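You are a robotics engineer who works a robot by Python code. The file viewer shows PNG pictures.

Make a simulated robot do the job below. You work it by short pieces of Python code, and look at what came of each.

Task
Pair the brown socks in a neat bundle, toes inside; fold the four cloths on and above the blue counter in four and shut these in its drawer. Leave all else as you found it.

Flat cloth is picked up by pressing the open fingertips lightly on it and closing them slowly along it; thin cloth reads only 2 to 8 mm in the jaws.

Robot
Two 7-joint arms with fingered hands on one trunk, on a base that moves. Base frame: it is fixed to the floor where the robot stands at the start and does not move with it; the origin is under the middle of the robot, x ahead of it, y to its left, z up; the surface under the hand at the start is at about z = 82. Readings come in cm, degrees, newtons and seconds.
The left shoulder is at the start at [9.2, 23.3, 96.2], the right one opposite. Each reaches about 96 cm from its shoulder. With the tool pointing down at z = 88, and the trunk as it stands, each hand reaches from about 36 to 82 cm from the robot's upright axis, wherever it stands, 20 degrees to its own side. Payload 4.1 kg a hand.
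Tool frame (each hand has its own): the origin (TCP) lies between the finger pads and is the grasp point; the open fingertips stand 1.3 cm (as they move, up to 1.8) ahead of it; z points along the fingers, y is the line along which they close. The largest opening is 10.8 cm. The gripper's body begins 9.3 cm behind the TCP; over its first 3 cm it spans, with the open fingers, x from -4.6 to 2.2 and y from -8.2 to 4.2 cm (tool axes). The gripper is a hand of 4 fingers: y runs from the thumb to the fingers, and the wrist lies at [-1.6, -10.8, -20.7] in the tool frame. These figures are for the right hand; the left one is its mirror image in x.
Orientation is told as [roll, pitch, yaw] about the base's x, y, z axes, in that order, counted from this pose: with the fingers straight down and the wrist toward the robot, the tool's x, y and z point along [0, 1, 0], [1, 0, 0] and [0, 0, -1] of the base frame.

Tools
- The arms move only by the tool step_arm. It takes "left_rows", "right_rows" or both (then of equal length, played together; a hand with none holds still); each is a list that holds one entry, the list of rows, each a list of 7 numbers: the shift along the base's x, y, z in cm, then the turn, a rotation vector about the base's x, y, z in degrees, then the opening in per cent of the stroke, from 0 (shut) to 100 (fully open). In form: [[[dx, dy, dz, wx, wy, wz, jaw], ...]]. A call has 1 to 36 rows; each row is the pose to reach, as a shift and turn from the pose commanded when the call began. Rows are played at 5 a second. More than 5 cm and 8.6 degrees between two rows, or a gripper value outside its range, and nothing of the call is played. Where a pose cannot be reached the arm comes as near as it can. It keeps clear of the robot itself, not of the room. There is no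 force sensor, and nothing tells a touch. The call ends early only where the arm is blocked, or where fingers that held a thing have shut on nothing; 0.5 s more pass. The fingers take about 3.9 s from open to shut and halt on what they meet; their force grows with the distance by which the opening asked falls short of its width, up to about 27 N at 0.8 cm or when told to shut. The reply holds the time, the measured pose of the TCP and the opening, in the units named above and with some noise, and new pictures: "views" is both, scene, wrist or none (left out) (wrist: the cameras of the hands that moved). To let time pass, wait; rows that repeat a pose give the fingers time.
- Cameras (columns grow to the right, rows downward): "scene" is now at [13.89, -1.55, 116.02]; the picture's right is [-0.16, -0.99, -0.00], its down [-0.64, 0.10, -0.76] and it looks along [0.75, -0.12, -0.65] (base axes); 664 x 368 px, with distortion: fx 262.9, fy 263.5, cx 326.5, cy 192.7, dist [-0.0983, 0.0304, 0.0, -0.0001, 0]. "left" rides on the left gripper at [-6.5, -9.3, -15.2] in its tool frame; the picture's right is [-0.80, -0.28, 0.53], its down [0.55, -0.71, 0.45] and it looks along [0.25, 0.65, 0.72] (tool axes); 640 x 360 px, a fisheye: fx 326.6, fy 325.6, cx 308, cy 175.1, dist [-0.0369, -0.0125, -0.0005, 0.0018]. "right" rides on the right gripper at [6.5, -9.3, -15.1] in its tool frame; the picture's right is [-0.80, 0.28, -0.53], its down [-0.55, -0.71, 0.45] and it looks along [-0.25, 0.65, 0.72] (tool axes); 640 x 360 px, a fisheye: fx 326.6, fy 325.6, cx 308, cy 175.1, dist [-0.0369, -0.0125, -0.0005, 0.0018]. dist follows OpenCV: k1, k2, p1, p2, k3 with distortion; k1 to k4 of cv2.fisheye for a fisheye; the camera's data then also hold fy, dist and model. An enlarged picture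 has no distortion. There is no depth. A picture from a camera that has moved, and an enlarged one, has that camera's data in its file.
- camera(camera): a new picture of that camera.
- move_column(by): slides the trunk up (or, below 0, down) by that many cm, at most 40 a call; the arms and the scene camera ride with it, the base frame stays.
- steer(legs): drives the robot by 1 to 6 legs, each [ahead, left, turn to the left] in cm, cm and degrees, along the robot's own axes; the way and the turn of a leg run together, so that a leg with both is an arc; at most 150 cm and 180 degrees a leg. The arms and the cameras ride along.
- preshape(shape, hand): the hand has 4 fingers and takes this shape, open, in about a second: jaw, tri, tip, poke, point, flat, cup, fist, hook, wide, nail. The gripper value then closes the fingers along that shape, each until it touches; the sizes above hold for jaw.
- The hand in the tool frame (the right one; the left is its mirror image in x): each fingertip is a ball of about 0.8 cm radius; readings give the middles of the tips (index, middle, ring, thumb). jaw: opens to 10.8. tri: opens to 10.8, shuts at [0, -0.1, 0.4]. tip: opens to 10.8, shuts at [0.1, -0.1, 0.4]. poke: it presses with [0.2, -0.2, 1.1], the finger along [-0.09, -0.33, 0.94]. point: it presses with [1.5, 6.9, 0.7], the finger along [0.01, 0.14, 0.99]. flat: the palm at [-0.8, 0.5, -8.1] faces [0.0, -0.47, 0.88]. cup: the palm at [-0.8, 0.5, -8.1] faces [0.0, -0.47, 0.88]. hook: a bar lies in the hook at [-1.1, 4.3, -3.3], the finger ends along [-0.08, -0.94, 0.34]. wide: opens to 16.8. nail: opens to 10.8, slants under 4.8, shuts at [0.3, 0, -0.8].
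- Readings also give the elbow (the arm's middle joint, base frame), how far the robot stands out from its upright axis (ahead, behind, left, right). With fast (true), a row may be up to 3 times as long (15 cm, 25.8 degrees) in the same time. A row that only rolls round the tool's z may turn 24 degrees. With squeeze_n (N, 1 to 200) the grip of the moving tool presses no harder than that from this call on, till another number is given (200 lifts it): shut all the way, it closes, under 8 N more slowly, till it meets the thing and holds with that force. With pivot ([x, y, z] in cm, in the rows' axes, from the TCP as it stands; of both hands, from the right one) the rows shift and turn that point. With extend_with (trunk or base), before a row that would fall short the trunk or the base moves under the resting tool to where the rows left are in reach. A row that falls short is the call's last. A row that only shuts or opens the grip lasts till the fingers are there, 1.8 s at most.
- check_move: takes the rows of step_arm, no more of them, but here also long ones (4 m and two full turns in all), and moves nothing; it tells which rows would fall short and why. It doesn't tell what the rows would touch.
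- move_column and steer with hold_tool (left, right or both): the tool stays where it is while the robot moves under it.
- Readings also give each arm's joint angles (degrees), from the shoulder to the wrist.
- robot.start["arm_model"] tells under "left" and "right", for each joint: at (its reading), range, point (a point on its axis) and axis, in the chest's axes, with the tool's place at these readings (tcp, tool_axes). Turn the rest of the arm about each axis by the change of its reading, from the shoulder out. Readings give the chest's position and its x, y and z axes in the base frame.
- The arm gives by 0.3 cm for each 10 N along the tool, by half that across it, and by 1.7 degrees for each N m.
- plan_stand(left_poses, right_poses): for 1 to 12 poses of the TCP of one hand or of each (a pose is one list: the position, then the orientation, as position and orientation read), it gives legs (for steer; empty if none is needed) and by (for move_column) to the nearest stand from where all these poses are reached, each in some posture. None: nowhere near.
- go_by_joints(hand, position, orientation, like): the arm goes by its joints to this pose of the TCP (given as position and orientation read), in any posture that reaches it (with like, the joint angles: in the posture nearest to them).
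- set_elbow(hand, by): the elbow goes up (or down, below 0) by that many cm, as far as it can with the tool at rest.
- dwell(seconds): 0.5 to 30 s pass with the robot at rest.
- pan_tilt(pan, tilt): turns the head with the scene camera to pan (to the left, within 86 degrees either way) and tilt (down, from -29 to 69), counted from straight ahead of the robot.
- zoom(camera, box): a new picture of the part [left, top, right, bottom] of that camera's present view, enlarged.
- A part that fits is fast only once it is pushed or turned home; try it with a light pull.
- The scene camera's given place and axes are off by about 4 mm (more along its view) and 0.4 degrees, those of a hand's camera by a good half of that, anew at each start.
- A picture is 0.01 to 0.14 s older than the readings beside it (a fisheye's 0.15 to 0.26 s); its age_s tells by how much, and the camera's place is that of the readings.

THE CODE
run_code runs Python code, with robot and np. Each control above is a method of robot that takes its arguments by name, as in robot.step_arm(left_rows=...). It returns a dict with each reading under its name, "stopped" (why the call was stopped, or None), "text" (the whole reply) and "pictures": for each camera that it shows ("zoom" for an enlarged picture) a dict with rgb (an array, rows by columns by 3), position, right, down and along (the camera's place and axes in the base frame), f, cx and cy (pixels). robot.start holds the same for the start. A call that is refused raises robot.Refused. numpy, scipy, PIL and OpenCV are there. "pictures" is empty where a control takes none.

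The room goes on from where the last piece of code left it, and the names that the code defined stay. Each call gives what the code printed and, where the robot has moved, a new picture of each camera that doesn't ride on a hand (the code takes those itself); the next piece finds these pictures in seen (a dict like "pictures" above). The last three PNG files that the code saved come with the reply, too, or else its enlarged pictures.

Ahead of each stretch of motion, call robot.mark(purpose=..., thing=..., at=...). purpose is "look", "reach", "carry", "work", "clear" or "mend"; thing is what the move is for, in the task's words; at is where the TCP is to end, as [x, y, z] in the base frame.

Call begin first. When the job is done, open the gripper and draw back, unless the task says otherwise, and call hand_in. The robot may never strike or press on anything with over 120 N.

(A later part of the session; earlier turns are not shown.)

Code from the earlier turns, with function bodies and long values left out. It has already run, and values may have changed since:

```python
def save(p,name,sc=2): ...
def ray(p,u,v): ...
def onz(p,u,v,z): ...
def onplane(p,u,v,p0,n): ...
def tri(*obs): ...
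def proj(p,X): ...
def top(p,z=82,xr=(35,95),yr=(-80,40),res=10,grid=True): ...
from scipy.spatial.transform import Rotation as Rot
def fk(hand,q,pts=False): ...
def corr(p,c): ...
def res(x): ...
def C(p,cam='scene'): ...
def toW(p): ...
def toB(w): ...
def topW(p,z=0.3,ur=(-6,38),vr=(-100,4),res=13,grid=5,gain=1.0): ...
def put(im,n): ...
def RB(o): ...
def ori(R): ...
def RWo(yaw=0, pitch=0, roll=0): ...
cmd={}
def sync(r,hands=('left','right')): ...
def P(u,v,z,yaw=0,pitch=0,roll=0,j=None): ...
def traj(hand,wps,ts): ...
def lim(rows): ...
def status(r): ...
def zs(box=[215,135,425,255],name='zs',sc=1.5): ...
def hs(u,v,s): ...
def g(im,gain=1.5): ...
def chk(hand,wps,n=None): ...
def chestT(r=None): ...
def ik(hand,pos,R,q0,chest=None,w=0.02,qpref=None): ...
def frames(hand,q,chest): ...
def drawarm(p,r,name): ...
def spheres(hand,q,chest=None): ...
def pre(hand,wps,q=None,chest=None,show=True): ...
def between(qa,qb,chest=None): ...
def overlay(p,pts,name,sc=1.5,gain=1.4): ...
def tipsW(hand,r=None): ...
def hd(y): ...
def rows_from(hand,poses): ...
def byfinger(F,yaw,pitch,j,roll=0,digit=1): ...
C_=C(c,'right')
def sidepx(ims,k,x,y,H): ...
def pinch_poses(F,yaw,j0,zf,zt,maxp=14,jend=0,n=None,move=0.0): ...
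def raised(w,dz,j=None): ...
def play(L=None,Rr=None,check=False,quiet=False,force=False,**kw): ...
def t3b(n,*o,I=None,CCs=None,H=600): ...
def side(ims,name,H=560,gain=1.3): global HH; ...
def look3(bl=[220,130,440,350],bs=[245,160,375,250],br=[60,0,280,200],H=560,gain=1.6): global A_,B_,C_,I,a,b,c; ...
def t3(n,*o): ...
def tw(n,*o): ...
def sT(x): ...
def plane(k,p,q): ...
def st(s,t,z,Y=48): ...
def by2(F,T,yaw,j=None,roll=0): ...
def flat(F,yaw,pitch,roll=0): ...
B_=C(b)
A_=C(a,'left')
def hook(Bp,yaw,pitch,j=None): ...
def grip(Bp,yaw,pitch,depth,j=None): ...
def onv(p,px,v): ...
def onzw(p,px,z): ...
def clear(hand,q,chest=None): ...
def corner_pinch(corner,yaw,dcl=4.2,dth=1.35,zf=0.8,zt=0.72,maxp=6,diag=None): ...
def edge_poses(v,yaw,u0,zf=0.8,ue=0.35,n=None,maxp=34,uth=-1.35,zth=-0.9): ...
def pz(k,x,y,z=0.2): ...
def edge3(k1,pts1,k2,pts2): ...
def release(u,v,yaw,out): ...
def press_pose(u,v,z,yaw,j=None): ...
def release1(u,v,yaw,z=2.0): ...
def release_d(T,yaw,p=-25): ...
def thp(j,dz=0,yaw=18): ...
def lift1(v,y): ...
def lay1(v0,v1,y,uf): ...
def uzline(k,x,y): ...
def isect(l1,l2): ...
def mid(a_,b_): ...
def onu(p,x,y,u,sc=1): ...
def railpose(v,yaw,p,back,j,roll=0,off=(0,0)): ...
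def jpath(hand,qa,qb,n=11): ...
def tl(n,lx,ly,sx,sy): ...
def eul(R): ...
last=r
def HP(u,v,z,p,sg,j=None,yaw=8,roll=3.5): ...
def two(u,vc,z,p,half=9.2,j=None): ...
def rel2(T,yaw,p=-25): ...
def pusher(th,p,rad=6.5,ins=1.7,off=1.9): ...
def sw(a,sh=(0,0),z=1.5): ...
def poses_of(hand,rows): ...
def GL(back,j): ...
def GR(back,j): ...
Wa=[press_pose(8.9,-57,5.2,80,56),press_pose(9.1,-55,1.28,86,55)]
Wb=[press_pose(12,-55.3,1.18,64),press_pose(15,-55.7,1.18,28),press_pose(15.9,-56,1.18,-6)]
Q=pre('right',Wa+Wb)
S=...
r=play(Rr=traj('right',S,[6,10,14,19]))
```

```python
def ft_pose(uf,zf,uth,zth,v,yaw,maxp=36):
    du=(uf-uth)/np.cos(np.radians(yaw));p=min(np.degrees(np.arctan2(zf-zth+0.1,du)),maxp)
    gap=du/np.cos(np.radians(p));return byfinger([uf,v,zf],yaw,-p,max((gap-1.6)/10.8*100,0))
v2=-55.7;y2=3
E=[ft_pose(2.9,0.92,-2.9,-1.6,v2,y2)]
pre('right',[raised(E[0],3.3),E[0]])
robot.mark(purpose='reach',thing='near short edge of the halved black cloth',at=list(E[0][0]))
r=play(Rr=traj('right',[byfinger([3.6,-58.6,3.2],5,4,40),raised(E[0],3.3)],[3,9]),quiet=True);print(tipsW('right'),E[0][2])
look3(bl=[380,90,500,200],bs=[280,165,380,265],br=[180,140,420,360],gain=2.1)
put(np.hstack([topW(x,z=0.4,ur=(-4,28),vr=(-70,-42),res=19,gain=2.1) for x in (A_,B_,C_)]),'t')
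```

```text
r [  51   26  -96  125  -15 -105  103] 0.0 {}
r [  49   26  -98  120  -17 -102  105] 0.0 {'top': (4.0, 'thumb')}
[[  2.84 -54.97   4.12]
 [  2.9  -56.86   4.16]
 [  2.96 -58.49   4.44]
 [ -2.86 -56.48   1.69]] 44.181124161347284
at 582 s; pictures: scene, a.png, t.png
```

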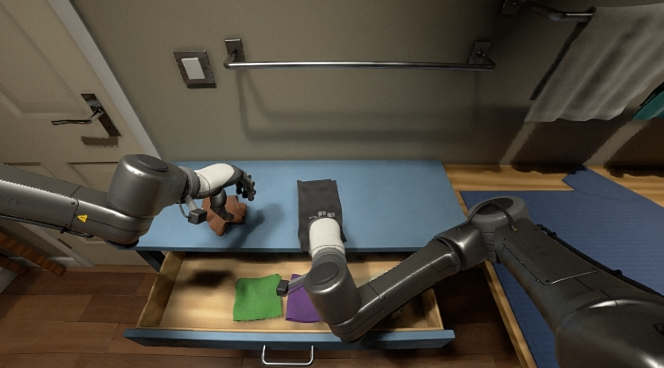

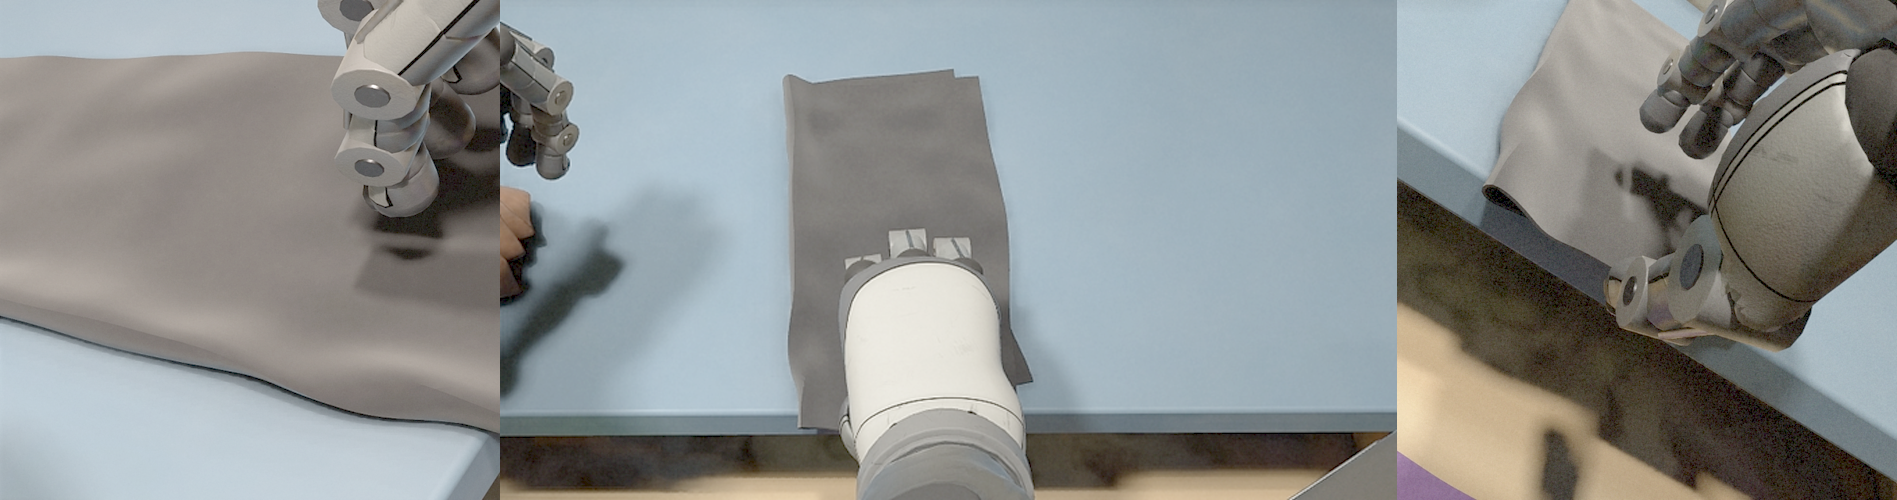

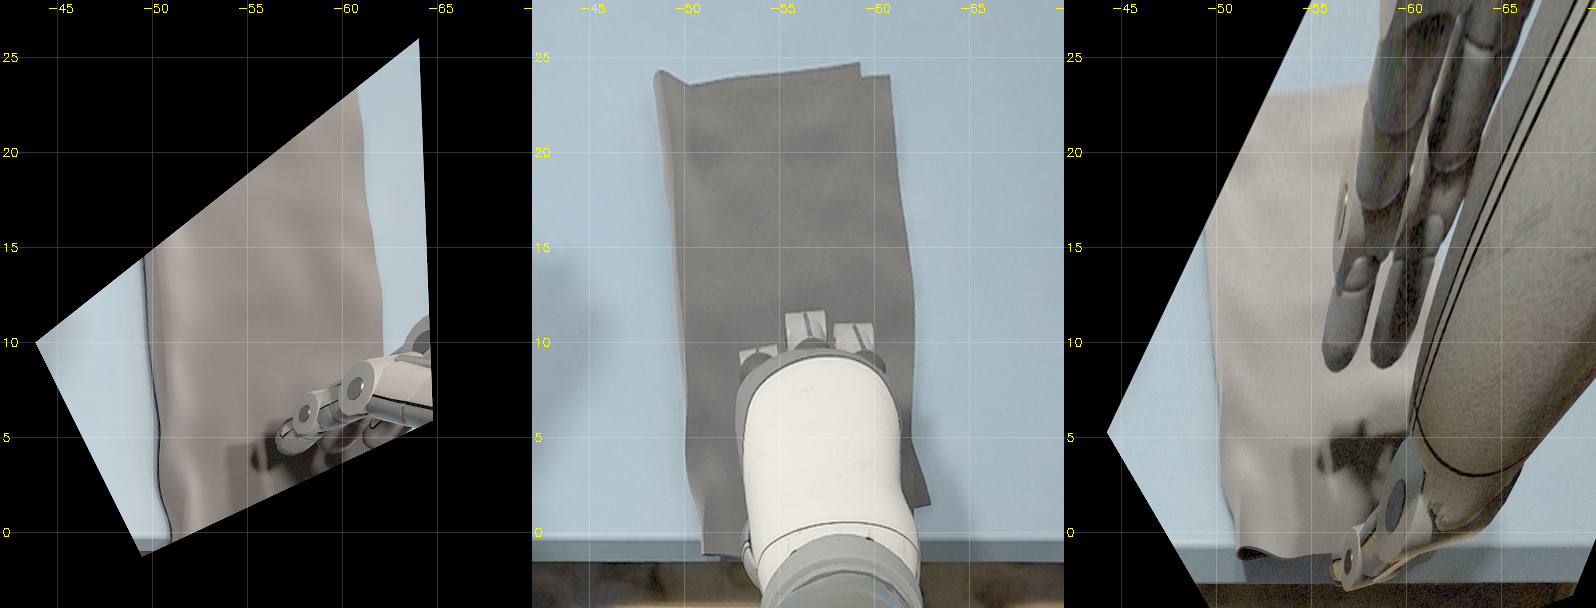

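```python
v2=-56.0
E=[ft_pose(3.4,0.9,-2.9,-1.6,v2,y2),ft_pose(3.3,0.88,-2.3,-1.5,v2,y2),ft_pose(3.1,0.88,-1.7,-1.3,v2,y2)]+edge_poses(v2,y2,2.7,zf=0.88,ue=0.45,maxp=33,zth=-1.0)
print([round(float(w[2])) for w in E])
r=play(Rr=np.vstack([traj('right',[E[0]],[4]),rows_from('right',E[1:])]),squeeze_n=8)
print(np.linalg.norm(tipsW('right')[:3]-tipsW('right')[3],axis=1)-1.6)
look3(bl=[380,90,540,240],bs=[280,165,380,265],br=[200,130,420,350],gain=2.1)
```

```text
[48, 42, 34, 27, 23, 20, 15, 10, 5, 0, 0, 0, 0]
left W [  3.07 -37.93  12.96] rpy [  0.    -8.2  -27.91] w 4.71 err [ 0.07  0.07 -0.04] elbowW [-19.    -3.21  49.5 ] q [94.0, 78.7, -126.8, 138.8, 3.1, -38.5, 101.4]
   tipsW [[5.41, -40.06, 13.02], [6.3, -38.55, 12.94], [7.09, -36.97, 13.44], [0.35, -36.21, 12.18]]
right W [ -0.6  -56.22   0.8 ] rpy [  0.4  -33.1    2.99] w 0.42 err [ 0.06 -0.17  0.17] elbowW [ -9.74 -90.31  17.4 ] q [54.1, 25.0, -108.0, 119.9, -23.2, -107.8, 113.9]
   tipsW [[0.29, -55.24, 0.92], [0.55, -57.19, 0.95], [0.01, -58.89, 1.14], [-1.03, -56.12, 0.23]]
t 586.4 stopped None chest [-48.5  -57.35  38.14]
[0.13 0.45 1.5 ]
at 586 s; pictures: scene, a.png
```

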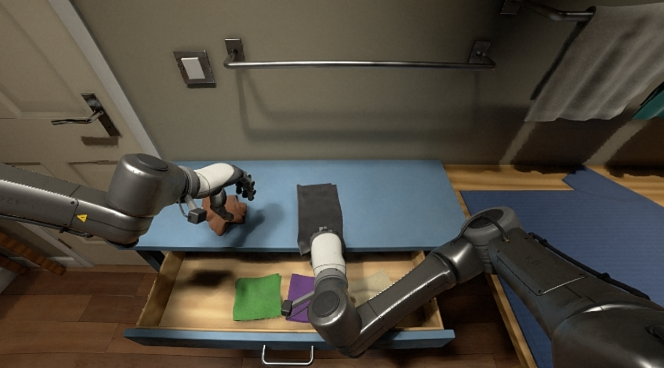

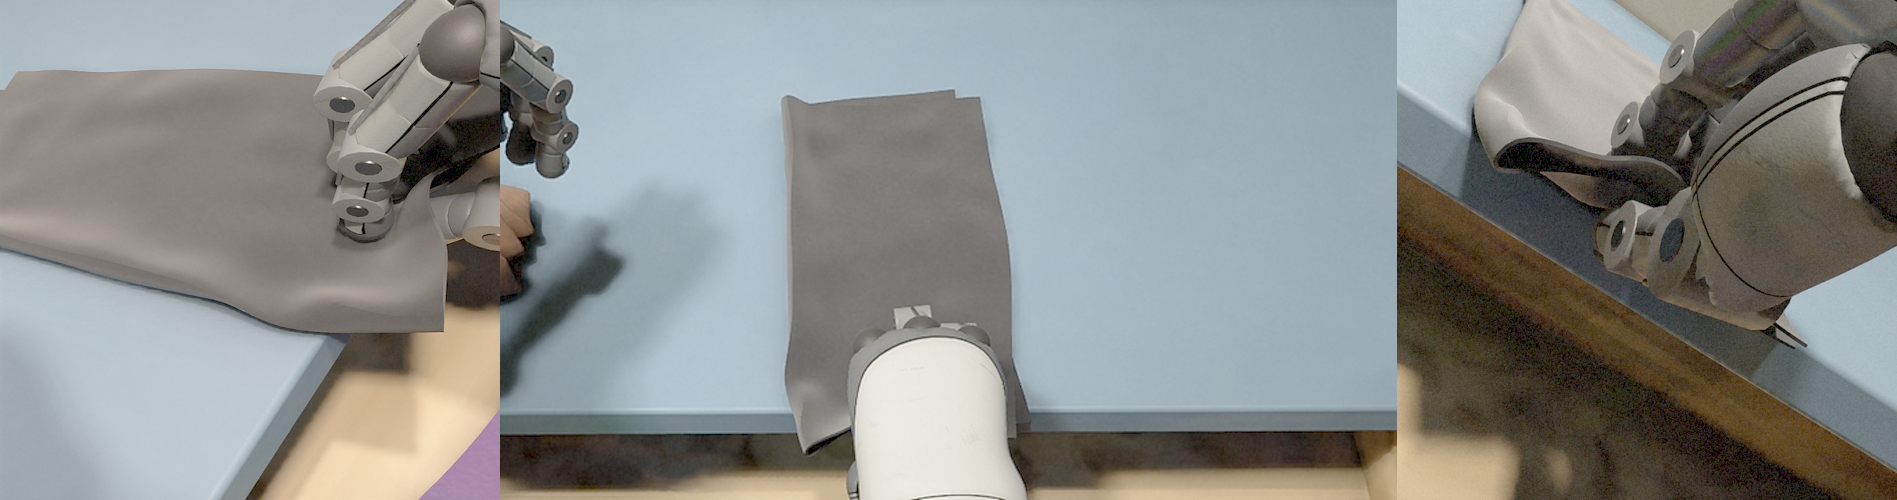

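```python
robot.mark(purpose='work',thing='fold the black cloth in four',at=list(toB([14,-55,2.7])))
W=[P(-1.2,v2,4.3,y2,-24),P(-0.4,v2+0.1,7.8,y2,-13),P(4.0,v2+0.3,9.6,y2,2)]
r=play(Rr=traj('right',W,[4,8,13]))
look3(bl=[340,40,560,240],bs=[260,165,400,265],br=[140,100,420,360],gain=2.1)
put(np.hstack([topW(x,z=0.4,ur=(-4,28),vr=(-70,-42),res=19,gain=2.1) for x in (A_,B_,C_)]),'t')
```

```text
left W [  3.09 -37.93  12.96] rpy [  0.    -8.2  -27.91] w 4.71 err [ 0.09  0.07 -0.04] elbowW [-19.08  -3.1   49.6 ] q [94.0, 78.8, -126.8, 138.9, 3.0, -38.6, 101.4]
   tipsW [[5.43, -40.06, 13.02], [6.32, -38.55, 12.94], [7.11, -36.97, 13.44], [0.37, -36.21, 12.18]]
right W [  4.03 -55.88   9.61] rpy [0.3  1.9  2.99] w 0.08 err [ 0.03 -0.18  0.01] elbowW [ -6.21 -91.74  24.6 ] q [61.7, 30.3, -73.7, 126.8, 32.0, -101.7, 95.9]
   tipsW [[4.61, -54.87, 9.05], [4.75, -56.88, 9.18], [4.36, -58.59, 9.63], [3.26, -55.82, 9.3]]
t 589.5 stopped None chest [-48.42 -57.35  38.16]
at 590 s; pictures: scene, a.png, t.png
```

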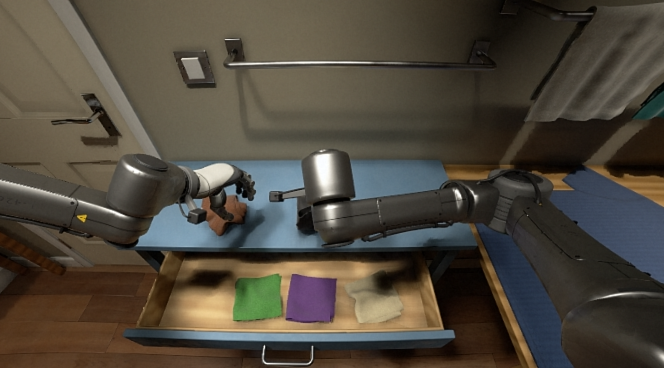

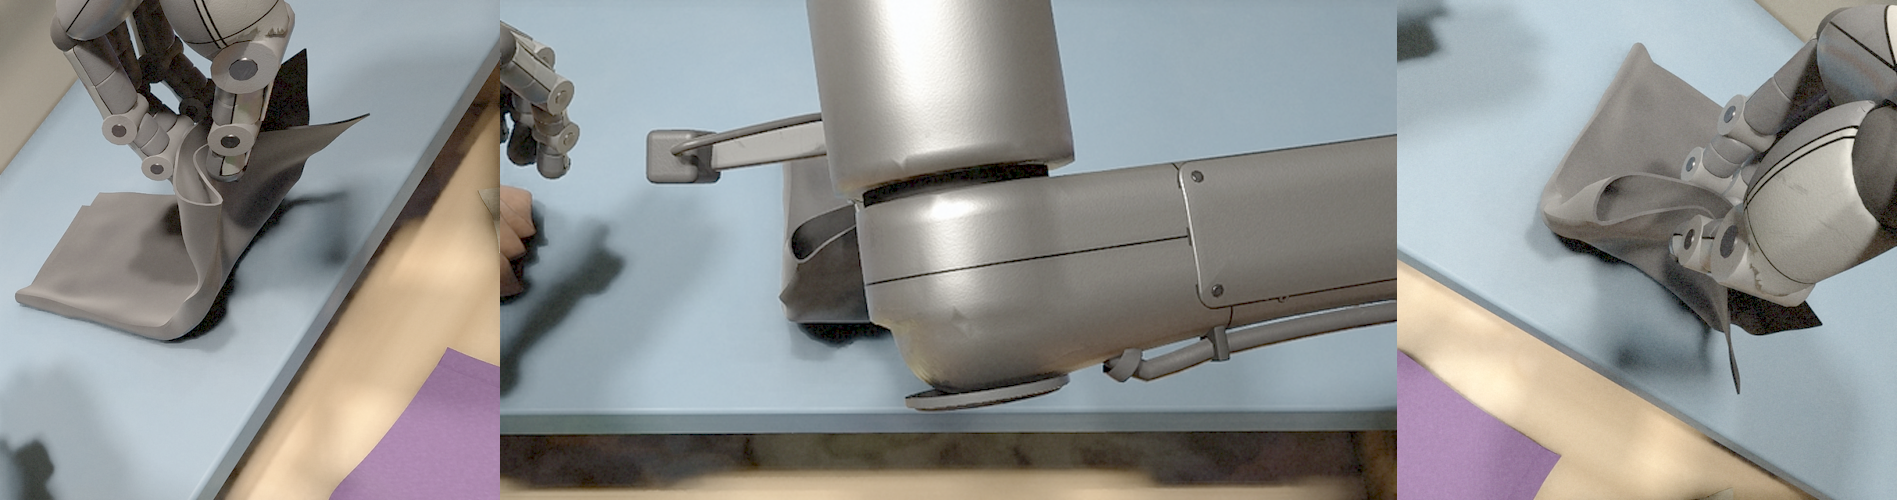

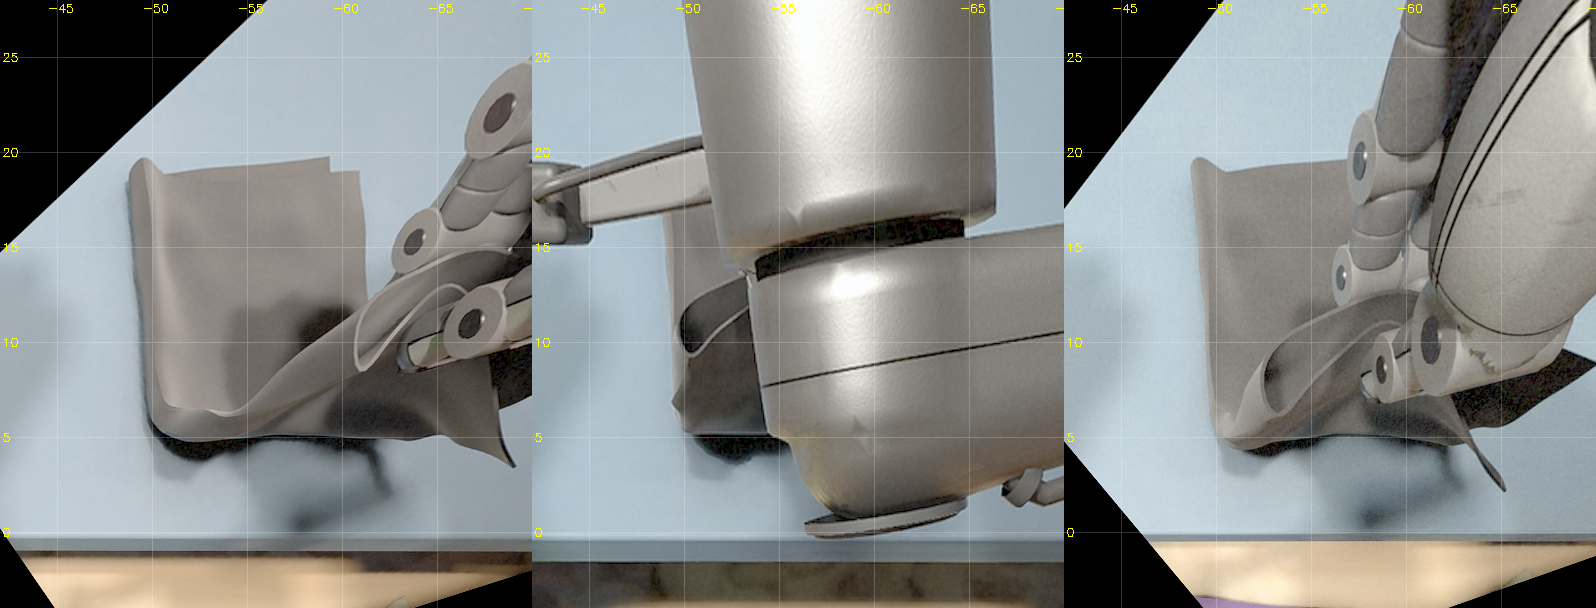

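```python
W=[P(9.2,-55.6,8.4,7,12),P(13.2,-55.3,5.8,11,21)]
r=play(Rr=traj('right',W,[5,10]))
look3(bl=[300,40,520,240],bs=[270,165,380,255],br=[140,100,420,360],gain=2.1)
```

```text
left W [  3.09 -37.92  12.95] rpy [  0.    -8.2  -27.91] w 4.71 err [ 0.09  0.08 -0.05] elbowW [-18.98  -3.12  49.6 ] q [93.7, 78.7, -126.8, 138.9, 2.8, -38.8, 101.6]
   tipsW [[5.43, -40.05, 13.01], [6.32, -38.54, 12.93], [7.11, -36.96, 13.43], [0.37, -36.2, 12.17]]
right W [ 13.2  -55.42   5.78] rpy [-0.1  21.1  11.09] w 0.08 err [ 0.   -0.12 -0.02] elbowW [ -4.23 -88.59  27.5 ] q [67.3, 26.9, -68.7, 97.4, 56.6, -86.0, 69.5]
   tipsW [[13.42, -54.38, 5.04], [13.73, -56.29, 5.26], [13.92, -58.06, 5.75], [12.38, -55.48, 5.73]]
t 592.5 stopped None chest [-48.38 -57.33  38.29]
at 592 s; pictures: scene, a.png
```

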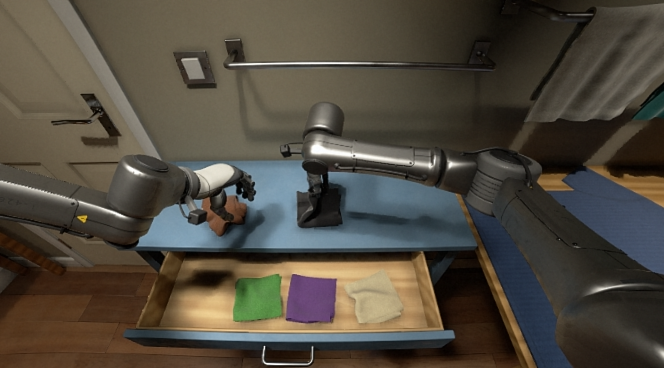

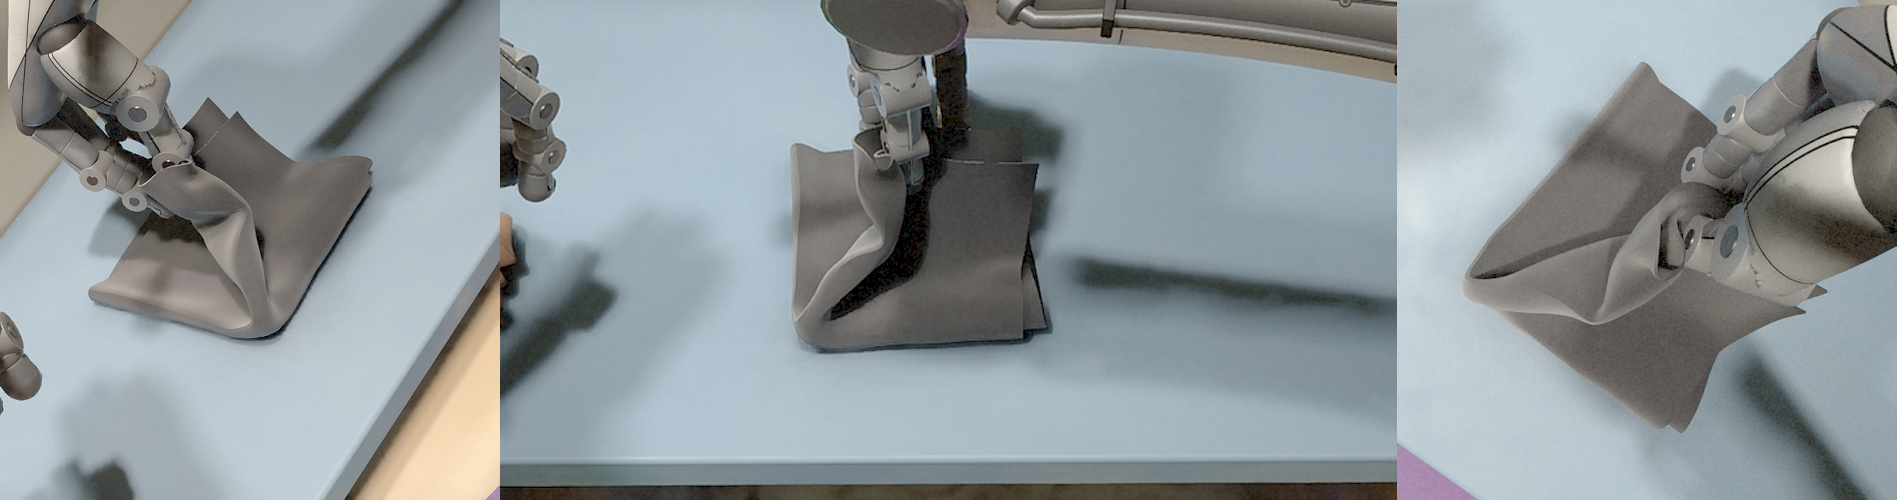

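```python
axb=hd(4);nl=np.array([-axb[1],axb[0]]);B1=np.array([5.4,-49.9])
def pusherL(th,p,rad=6.3,ins=1.9,off=1.9):
    t=np.radians(th);s=rad*np.cos(t)-off*np.sin(t);z=1.0+rad*np.sin(t)+off*np.cos(t)
    xy=B1+axb*s-nl*ins
    R=RWo(-14,p,0)@Rot.from_euler('y',-14,degrees=True).as_matrix()
    return [toB([*xy,z]),R,8]
wl0=[toB([-0.6,-50.8,7.2]),pusherL(95,-43)[1],8];ml=P(-1,-44,11.5,-22,-26,j=24)
S1=P(6.2,-53.8,10.6,-10,6)
Lp=[pusherL(95,-43),pusherL(58,-38),pusherL(30,-34,6.6,1.5),pusherL(3,-28,7,1.2)]
Rp=[P(6.8,-54,10.5,-9,8),P(11,-54.6,8.3,-4,15),P(14,-55,5.6,2,21),P(15.5,-55,2.7,6,25)]
QL=pre('left',[ml,wl0]+Lp);QR=pre('right',[S1,S1]+Rp);print([between(a_,b_) for a_,b_ in zip(QL,QR)])
```

```text
l [  82   64 -130  144  -28  -73  123] 0.0 {}
l [  70   47 -130  129  -47  -88  139] 0.0 {}
l [  73   47 -128  124  -44  -84  142] 0.0 {}
l [  77   49 -126  121  -37  -73  144] 0.0 {}
l [  79   50 -125  116  -34  -65  147] 0.0 {'top': (5.8, 'thumb'), 'socks': (5.9, 'wrist')}
l [  79   49 -124  111  -30  -56  148] 0.0 {'top': (3.7, 'thumb'), 'socks': (3.3, 'wrist')}
r [  66   25  -71  118   40 -107  105] 0.0 {}
r [  66   25  -71  118   40 -107  105] 0.0 {}
r [  66   26  -70  117   43 -105  103] 0.0 {}
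r [ 67  27 -69 106  49 -95  90] 0.0 {}
r [ 67  25 -69  95  56 -88  77] 0.0 {}
r [ 67  23 -69  86  59 -84  68] 0.0 {}
[(3.4, 'palm', 'cam'), (3.6, 'knuckle', 'thumb'), (0.9, 'knuckle', 'thumb'), (1.5, 'knuckle', 'thumb'), (2.6, 'knuckle', 'thumb'), (2.5, 'knuckle', 'thumb')]
at 592 s; pictures: none, as the robot has not moved
```

```python
robot.mark(purpose='mend',thing='push the folded side of the black cloth over with the left hand',at=list(Lp[-1][0]))
r=play(L=traj('left',[ml,wl0],[7,13]),Rr=traj('right',[P(10,-54.6,8.8,2,13),S1],[5,13]))
look3(bl=[220,60,480,300],bs=[250,165,390,265],br=[140,100,420,360],gain=2.1)
```

```text
left W [ -0.56 -50.74   7.16] rpy [-14.2  -43.   -13.51] w 1.48 err [ 0.04  0.06 -0.04] elbowW [-11.21 -10.73  28.8 ] q [62.0, 51.1, -120.5, 128.8, -49.8, -82.8, 132.1]
   tipsW [[0.35, -51.97, 7.94], [1.04, -50.12, 7.54], [1.43, -48.46, 7.61], [-1.56, -50.55, 6.03]]
right W [  6.25 -53.95  10.57] rpy [  0.     6.1  -10.11] w 0.08 err [ 0.05 -0.15 -0.03] elbowW [ -3.76 -88.16  28.9 ] q [70.0, 27.1, -75.2, 119.0, 43.9, -103.8, 109.4]
   tipsW [[7.0, -53.1, 9.96], [6.78, -55.07, 10.12], [5.96, -56.67, 10.59], [5.5, -53.72, 10.31]]
t 595.6 stopped None chest [-48.41 -57.38  38.28]
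at 596 s; pictures: scene, a.png
```

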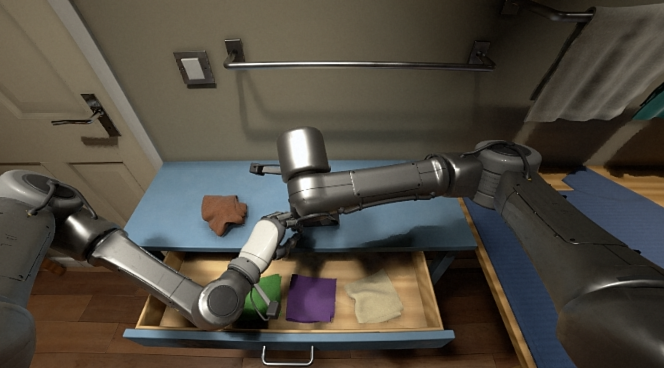

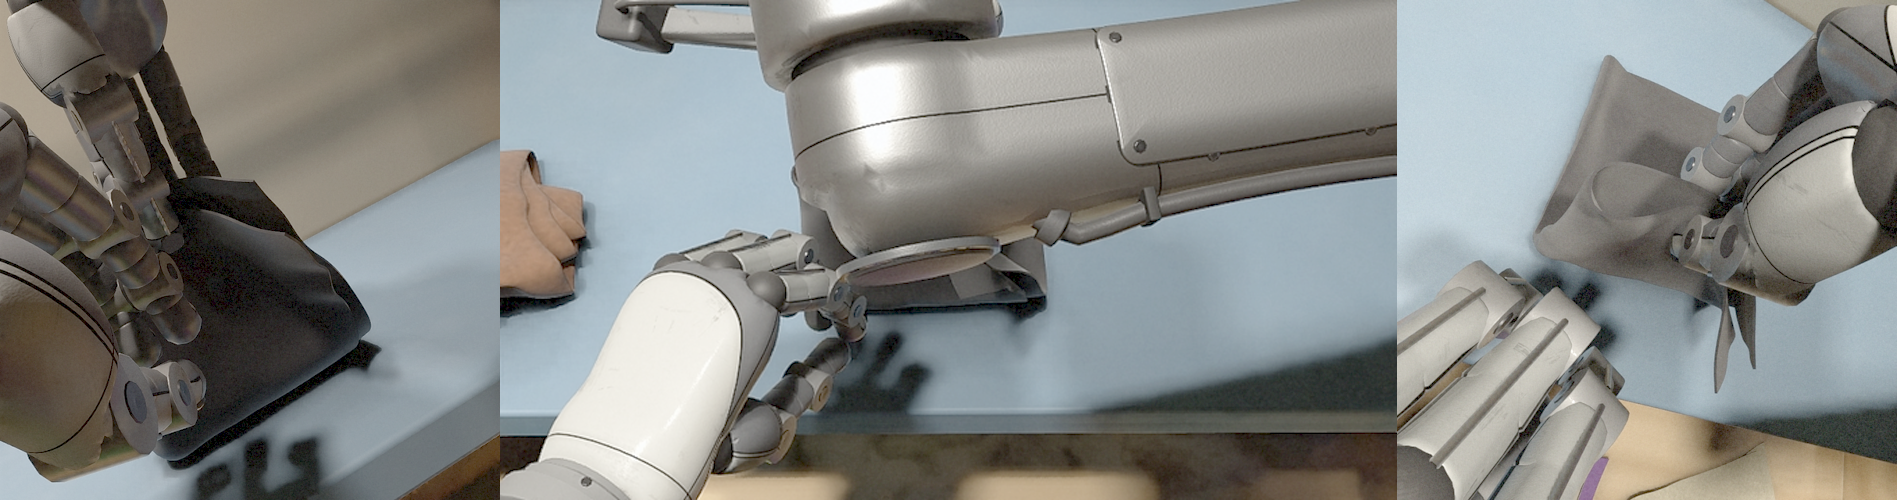

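```python
Lp=[pusherL(95,-43,ins=1.5),pusherL(58,-38,ins=1.7),pusherL(30,-33,6.6,1.4),pusherL(3,-25,7,1.2)]
Rp=[P(7.2,-54.8,10.3,-1,9),P(11,-55.4,8.2,7,15),P(14,-55.3,5.6,9,21),P(15.5,-55,2.7,9,25)]
QL=pre('left',Lp,show=False);QR=pre('right',Rp,show=False);print([between(a_,b_) for a_,b_ in zip(QL,QR)],clear('left',QL[-1]))
r=play(L=traj('left',Lp[:2],[4,10]),Rr=traj('right',Rp[:2],[4,10]))
look3(bl=[240,80,460,280],bs=[270,165,370,245],br=[160,110,400,350],gain=2.2)
```

```text
[(2.2, 'knuckle', 'thumb'), (2.6, 'knuckle', 'thumb'), (3.0, 'knuckle', 'thumb'), (2.4, 'knuckle', 'thumb')] {'top': (4.0, 'thumb'), 'socks': (3.8, 'wrist')}
left W [  7.31 -51.5    7.38] rpy [-13.8  -37.9  -13.81] w 1.06 err [ 0.07 -0.03  0.03] elbowW [ -9.29 -11.42  33.2 ] q [69.6, 52.4, -116.6, 122.1, -38.0, -69.4, 136.7]
   tipsW [[8.11, -52.69, 7.98], [8.9, -51.03, 7.63], [9.33, -49.24, 7.72], [6.43, -51.43, 6.3]]
right W [ 11.04 -55.53   8.18] rpy [-0.   15.1   6.99] w 0.08 err [ 0.04 -0.13 -0.02] elbowW [ -4.02 -90.64  29.9 ] q [70.0, 31.1, -73.1, 108.1, 52.8, -86.5, 82.6]
   tipsW [[11.41, -54.51, 7.49], [11.67, -56.4, 7.64], [11.57, -58.22, 8.17], [10.22, -55.53, 8.05]]
t 599.1 stopped None chest [-48.36 -57.39  38.22]
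at 599 s; pictures: scene, a.png
```

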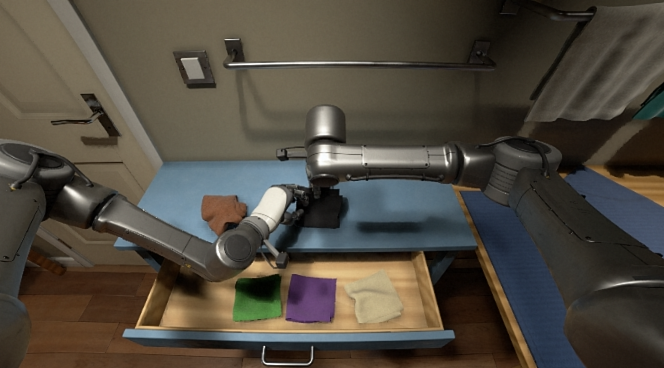

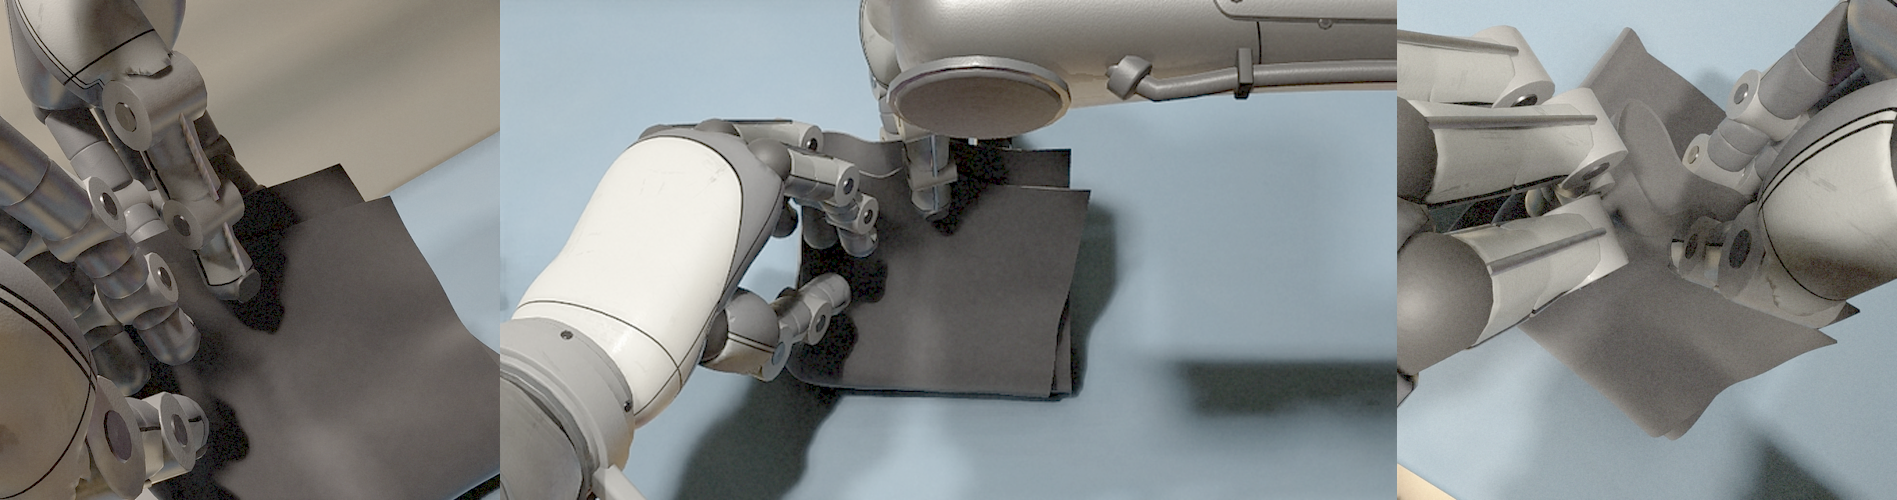

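```python
Rp[2]=P(14.3,-55.3,5.5,8,21);Rp[3]=P(16.0,-55,2.6,8,25)
r=play(L=traj('left',Lp[2:],[5,10]),Rr=traj('right',Rp[2:],[5,10]))
look3(bl=[240,80,460,280],bs=[275,170,365,240],br=[160,110,400,350],gain=2.2)
```

```text
left W [ 12.34 -50.63   3.27] rpy [-14.   -25.1  -13.91] w 1.06 err [-0.01 -0.01  0.01] elbowW [ -8.14 -12.5   35.6 ] q [74.3, 51.8, -116.7, 113.0, -25.4, -52.2, 139.5]
   tipsW [[13.24, -51.84, 3.62], [13.95, -50.17, 3.2], [14.41, -48.38, 3.28], [11.24, -50.5, 2.41]]
right W [ 16.03 -55.14   2.55] rpy [ 0.1  24.9   8.09] w 0.08 err [ 0.03 -0.14 -0.05] elbowW [ -3.45 -86.08  28.7 ] q [70.6, 24.0, -73.9, 85.6, 62.6, -79.9, 67.6]
   tipsW [[16.26, -54.12, 1.79], [16.58, -56.01, 1.93], [16.6, -57.81, 2.5], [15.21, -55.15, 2.56]]
t 601.6 stopped None chest [-48.32 -57.37  38.25]
at 602 s; pictures: scene, a.png
```

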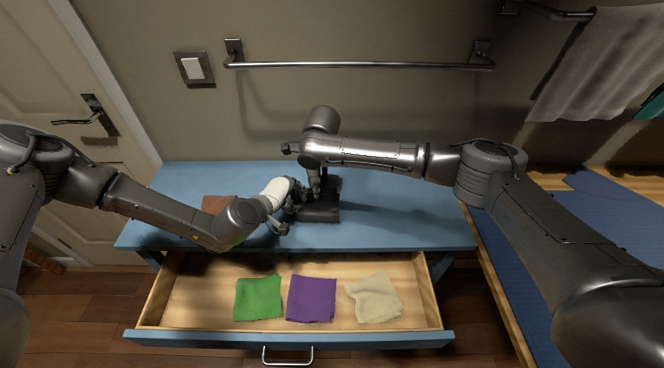

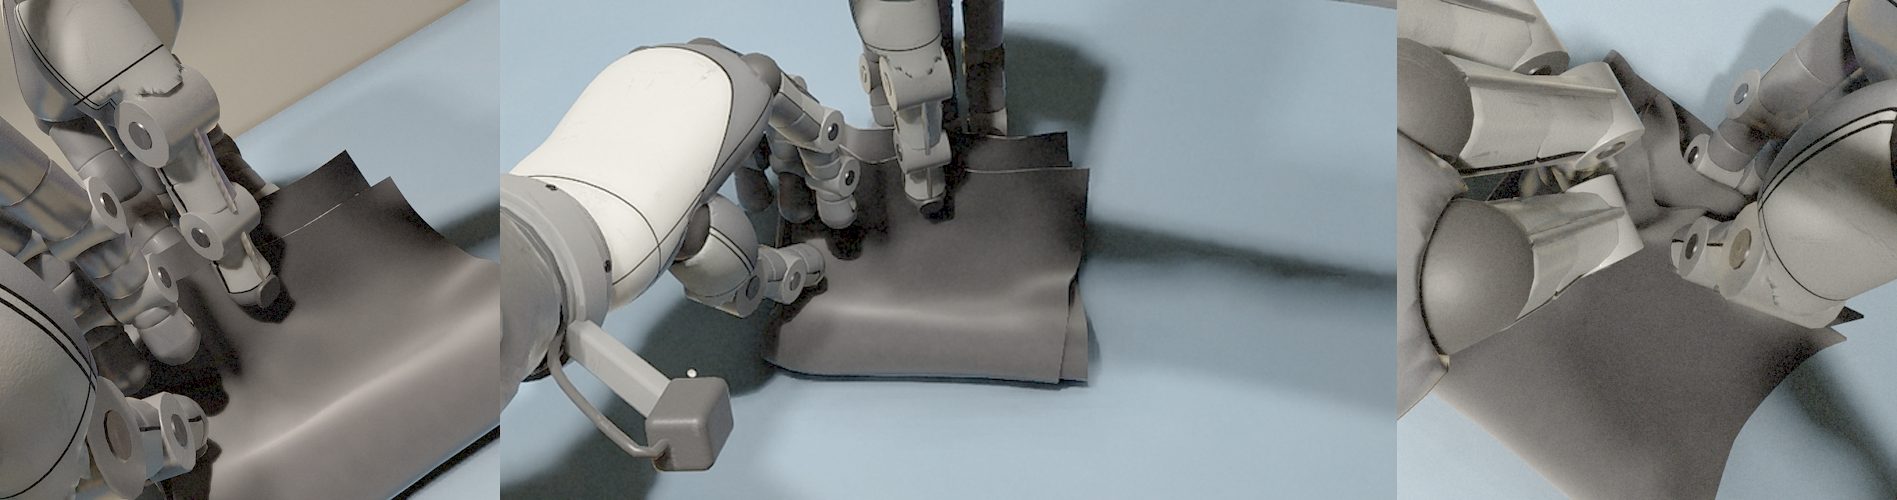

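```python
y3=8;d=np.r_[hd(y3),0];F=np.array([16.0,-55,1.85])+d*0.4
Wr=[byfinger(F+d*0.8,y3,23,12),byfinger(F+d*3.8+[0,0,0.5],y3,17,32),byfinger(F+d*4.3+[0,-1.5,4],y3,8,44),P(9,-63,10.5,8,-6,j=66)]
QR=pre('right',Wr);print([between(last['left_joint angles'],q) for q in QR])
robot.mark(purpose='clear',thing='black cloth',at=list(Wr[-1][0]))
r=play(Rr=traj('right',Wr,[4,9,13,20]))
look3(bl=[240,80,520,320],bs=[275,170,365,240],br=[100,60,380,320],gain=2.2)
put(np.hstack([topW(x,z=0.7,ur=(-3,26),vr=(-70,-42),res=20,gain=2.1) for x in (A_,B_,C_)]),'t')
```

```text
r [ 70  24 -74  87  61 -79  69] 0.0 {}
r [ 70  25 -74  88  55 -77  70] 0.0 {}
r [ 68  30 -74  99  45 -78  76] 0.0 {}
r [ 60  44 -75 128  24 -87  88] 0.0 {}
[(2.8, 'knuckle', 'thumb'), (3.1, 'knuckle', 'thumb'), (3.7, 'knuckle', 'thumb'), (8.9, 'cam', 'cam')]
left W [ 12.35 -50.67   3.28] rpy [-13.9  -25.1  -13.91] w 1.06 err [-0.01 -0.05  0.02] elbowW [ -8.14 -12.5   35.6 ] q [74.3, 51.8, -116.7, 113.0, -25.3, -52.2, 139.5]
   tipsW [[13.24, -51.88, 3.63], [13.95, -50.21, 3.21], [14.41, -48.42, 3.29], [11.25, -50.54, 2.42]]
right W [  9.04 -63.23  10.49] rpy [ 0.2  -6.2   7.99] w 7.14 err [ 0.04 -0.23 -0.01] elbowW [  -8.6  -100.38   28.7 ] q [62.2, 45.2, -77.6, 128.9, 24.5, -85.7, 90.4]
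   tipsW [[13.15, -61.79, 10.49], [13.52, -63.54, 10.49], [13.67, -65.38, 10.96], [4.91, -64.26, 9.71]]
t 606.2 stopped None chest [-48.39 -57.46  38.16]
at 606 s; pictures: scene, a.png, t.png
```

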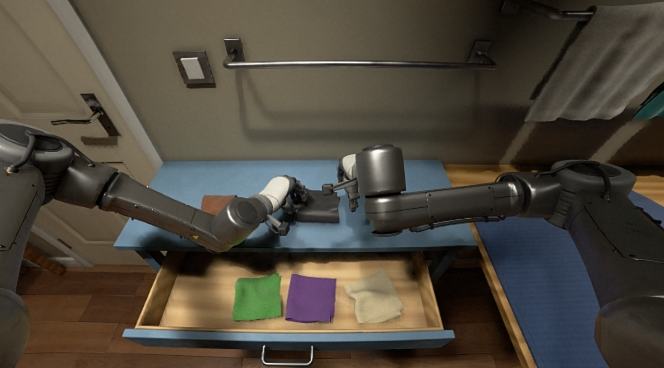

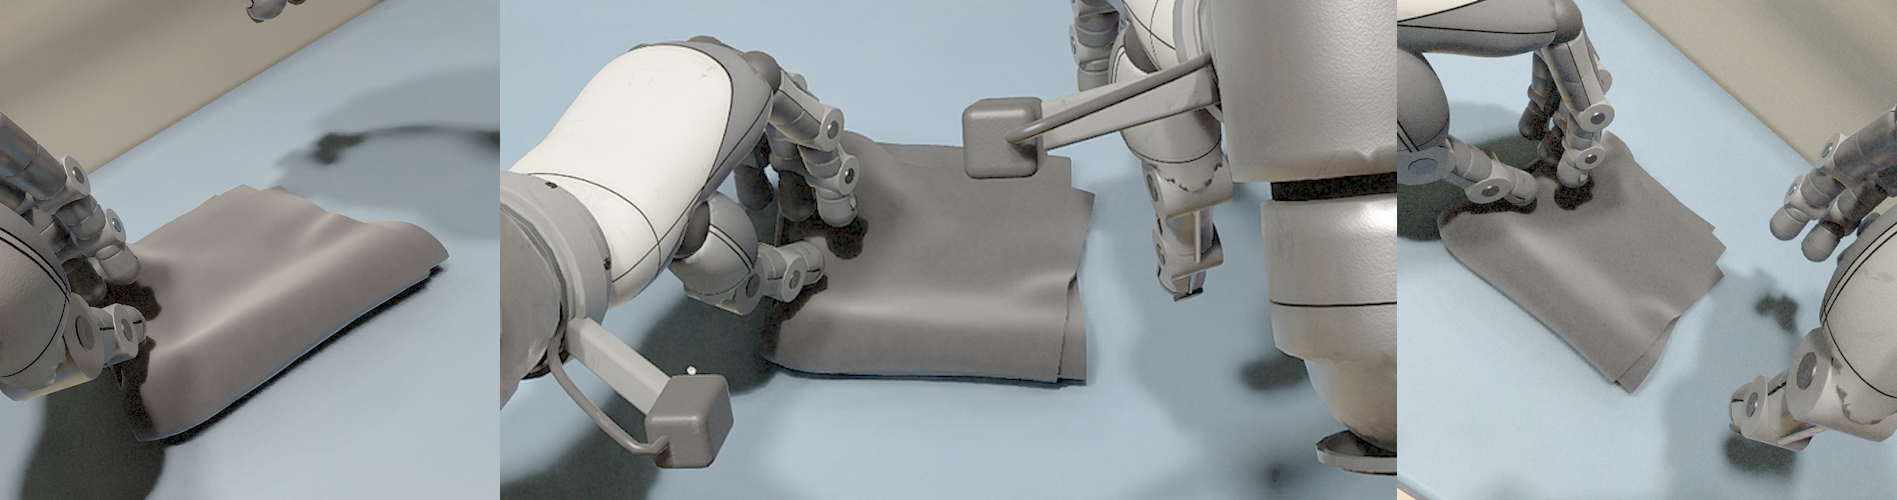

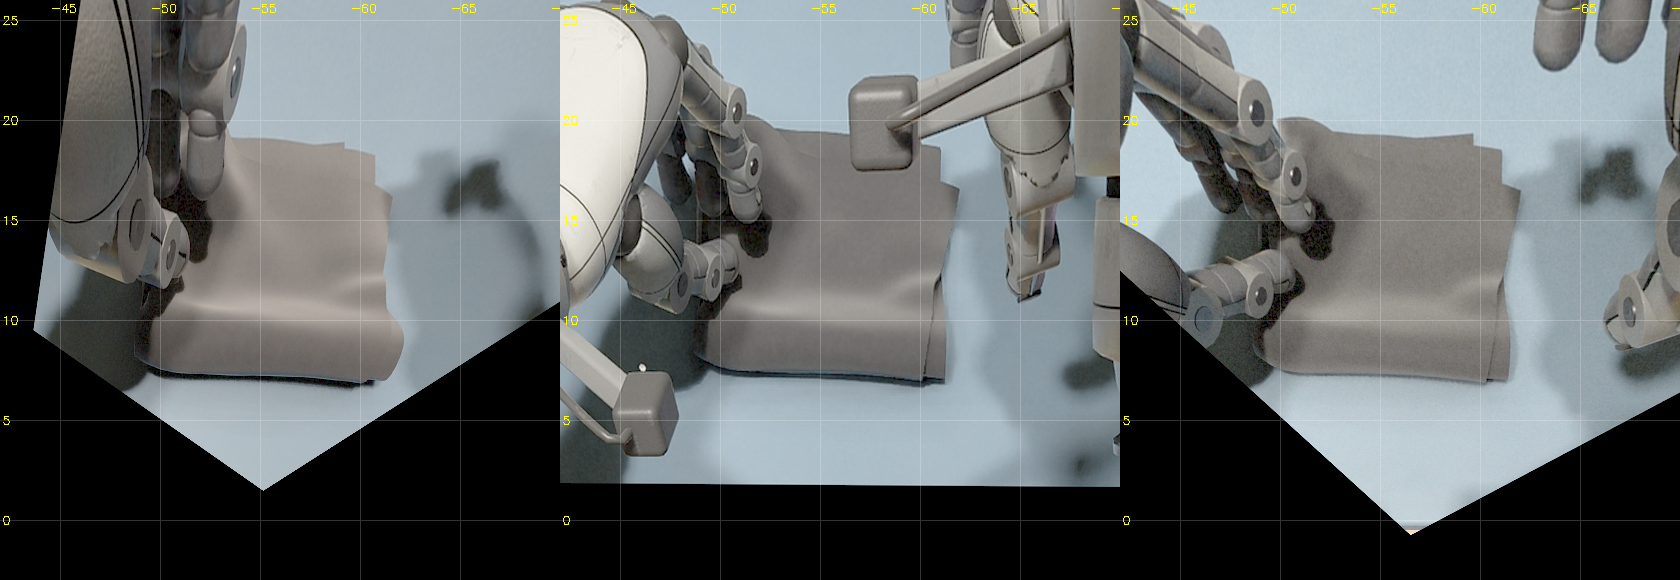

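```python
WL=[raised(cmd['left'],3.5),P(7,-44,11,-20,-16,j=26),P(2,-34,14,-28,-8,j=44)]
T=np.array([8.9,-59.2,0.95])
def stk(j,dz=0,zf=1.25):
    gap=1.6+10.8*j/100;p=-np.degrees(np.arcsin((zf-T[2]+0.1)/gap));return byfinger(T+[0,0,dz],2,p,j,digit=-1)
WR=[P(9.3,-63,10.4,7,-6,j=62),P(10.3,-61.8,9.3,5,-5,j=50),stk(34,4.2)]
QL=pre('left',WL);QR=pre('right',WR+[stk(34),stk(56)]);print([between(a_,b_) for a_,b_ in zip(QL+QL[-1:],QR)])
robot.mark(purpose='work',thing='smooth the top layer of the black cloth',at=list(stk(56)[0]))
r=play(L=traj('left',WL,[4,9,15]),Rr=traj('right',WR,[4,9,15]))
look3(bl=[300,40,560,260],bs=[275,170,365,240],br=[120,100,400,360],gain=2.2)
put(np.hstack([topW(x,z=0.7,ur=(-3,26),vr=(-70,-42),res=20,gain=2.1) for x in (A_,B_,C_)]),'t')
```

```text
l [  77   54 -115  117  -21  -51  136] 0.0 {}
l [  82   65 -115  134   -2  -57  111] 0.0 {}
l [  85   88 -116  141   11  -36   88] 0.0 {}
r [ 62  44 -78 128  25 -86  91] 0.0 {}
r [ 63  42 -78 124  26 -87  92] 0.0 {}
r [ 62  35 -80 116  24 -86  95] 0.0 {}
r [ 59  34 -83 113  19 -83  96] 0.0 {'top': (4.0, 'thumb')}
r [ 60  34 -83 110  22 -81  94] 0.0 {'top': (4.1, 'thumb')}
[(6.3, 'cam', 'cam'), (7.8, 'cam', 'cam'), (13.5, 'knuckle', 'cam'), (14.3, 'knuckle', 'cam')]
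left W [  1.98 -34.03  13.97] rpy [  0.1   -8.   -28.01] w 4.67 err [-0.02 -0.03 -0.03] elbowW [-23.34  -1.16  51.1 ] q [98.1, 85.8, -132.7, 139.4, 1.5, -32.5, 98.8]
   tipsW [[4.28, -36.26, 14.01], [5.23, -34.71, 14.11], [6.06, -33.09, 14.54], [-0.61, -32.28, 13.23]]
right W [ 11.49 -59.25   5.58] rpy [-0.2  -4.6   1.99] w 3.69 err [-0.01 -0.14 -0.07] elbowW [ -7.07 -94.84  25.2 ] q [61.1, 35.2, -79.6, 116.8, 22.7, -87.5, 94.0]
   tipsW [[14.01, -58.21, 5.34], [14.19, -60.22, 5.31], [14.27, -61.96, 5.83], [8.95, -59.52, 5.14]]
t 609.7 stopped None chest [-48.44 -57.33  38.27]
at 610 s; pictures: scene, a.png, t.png
```

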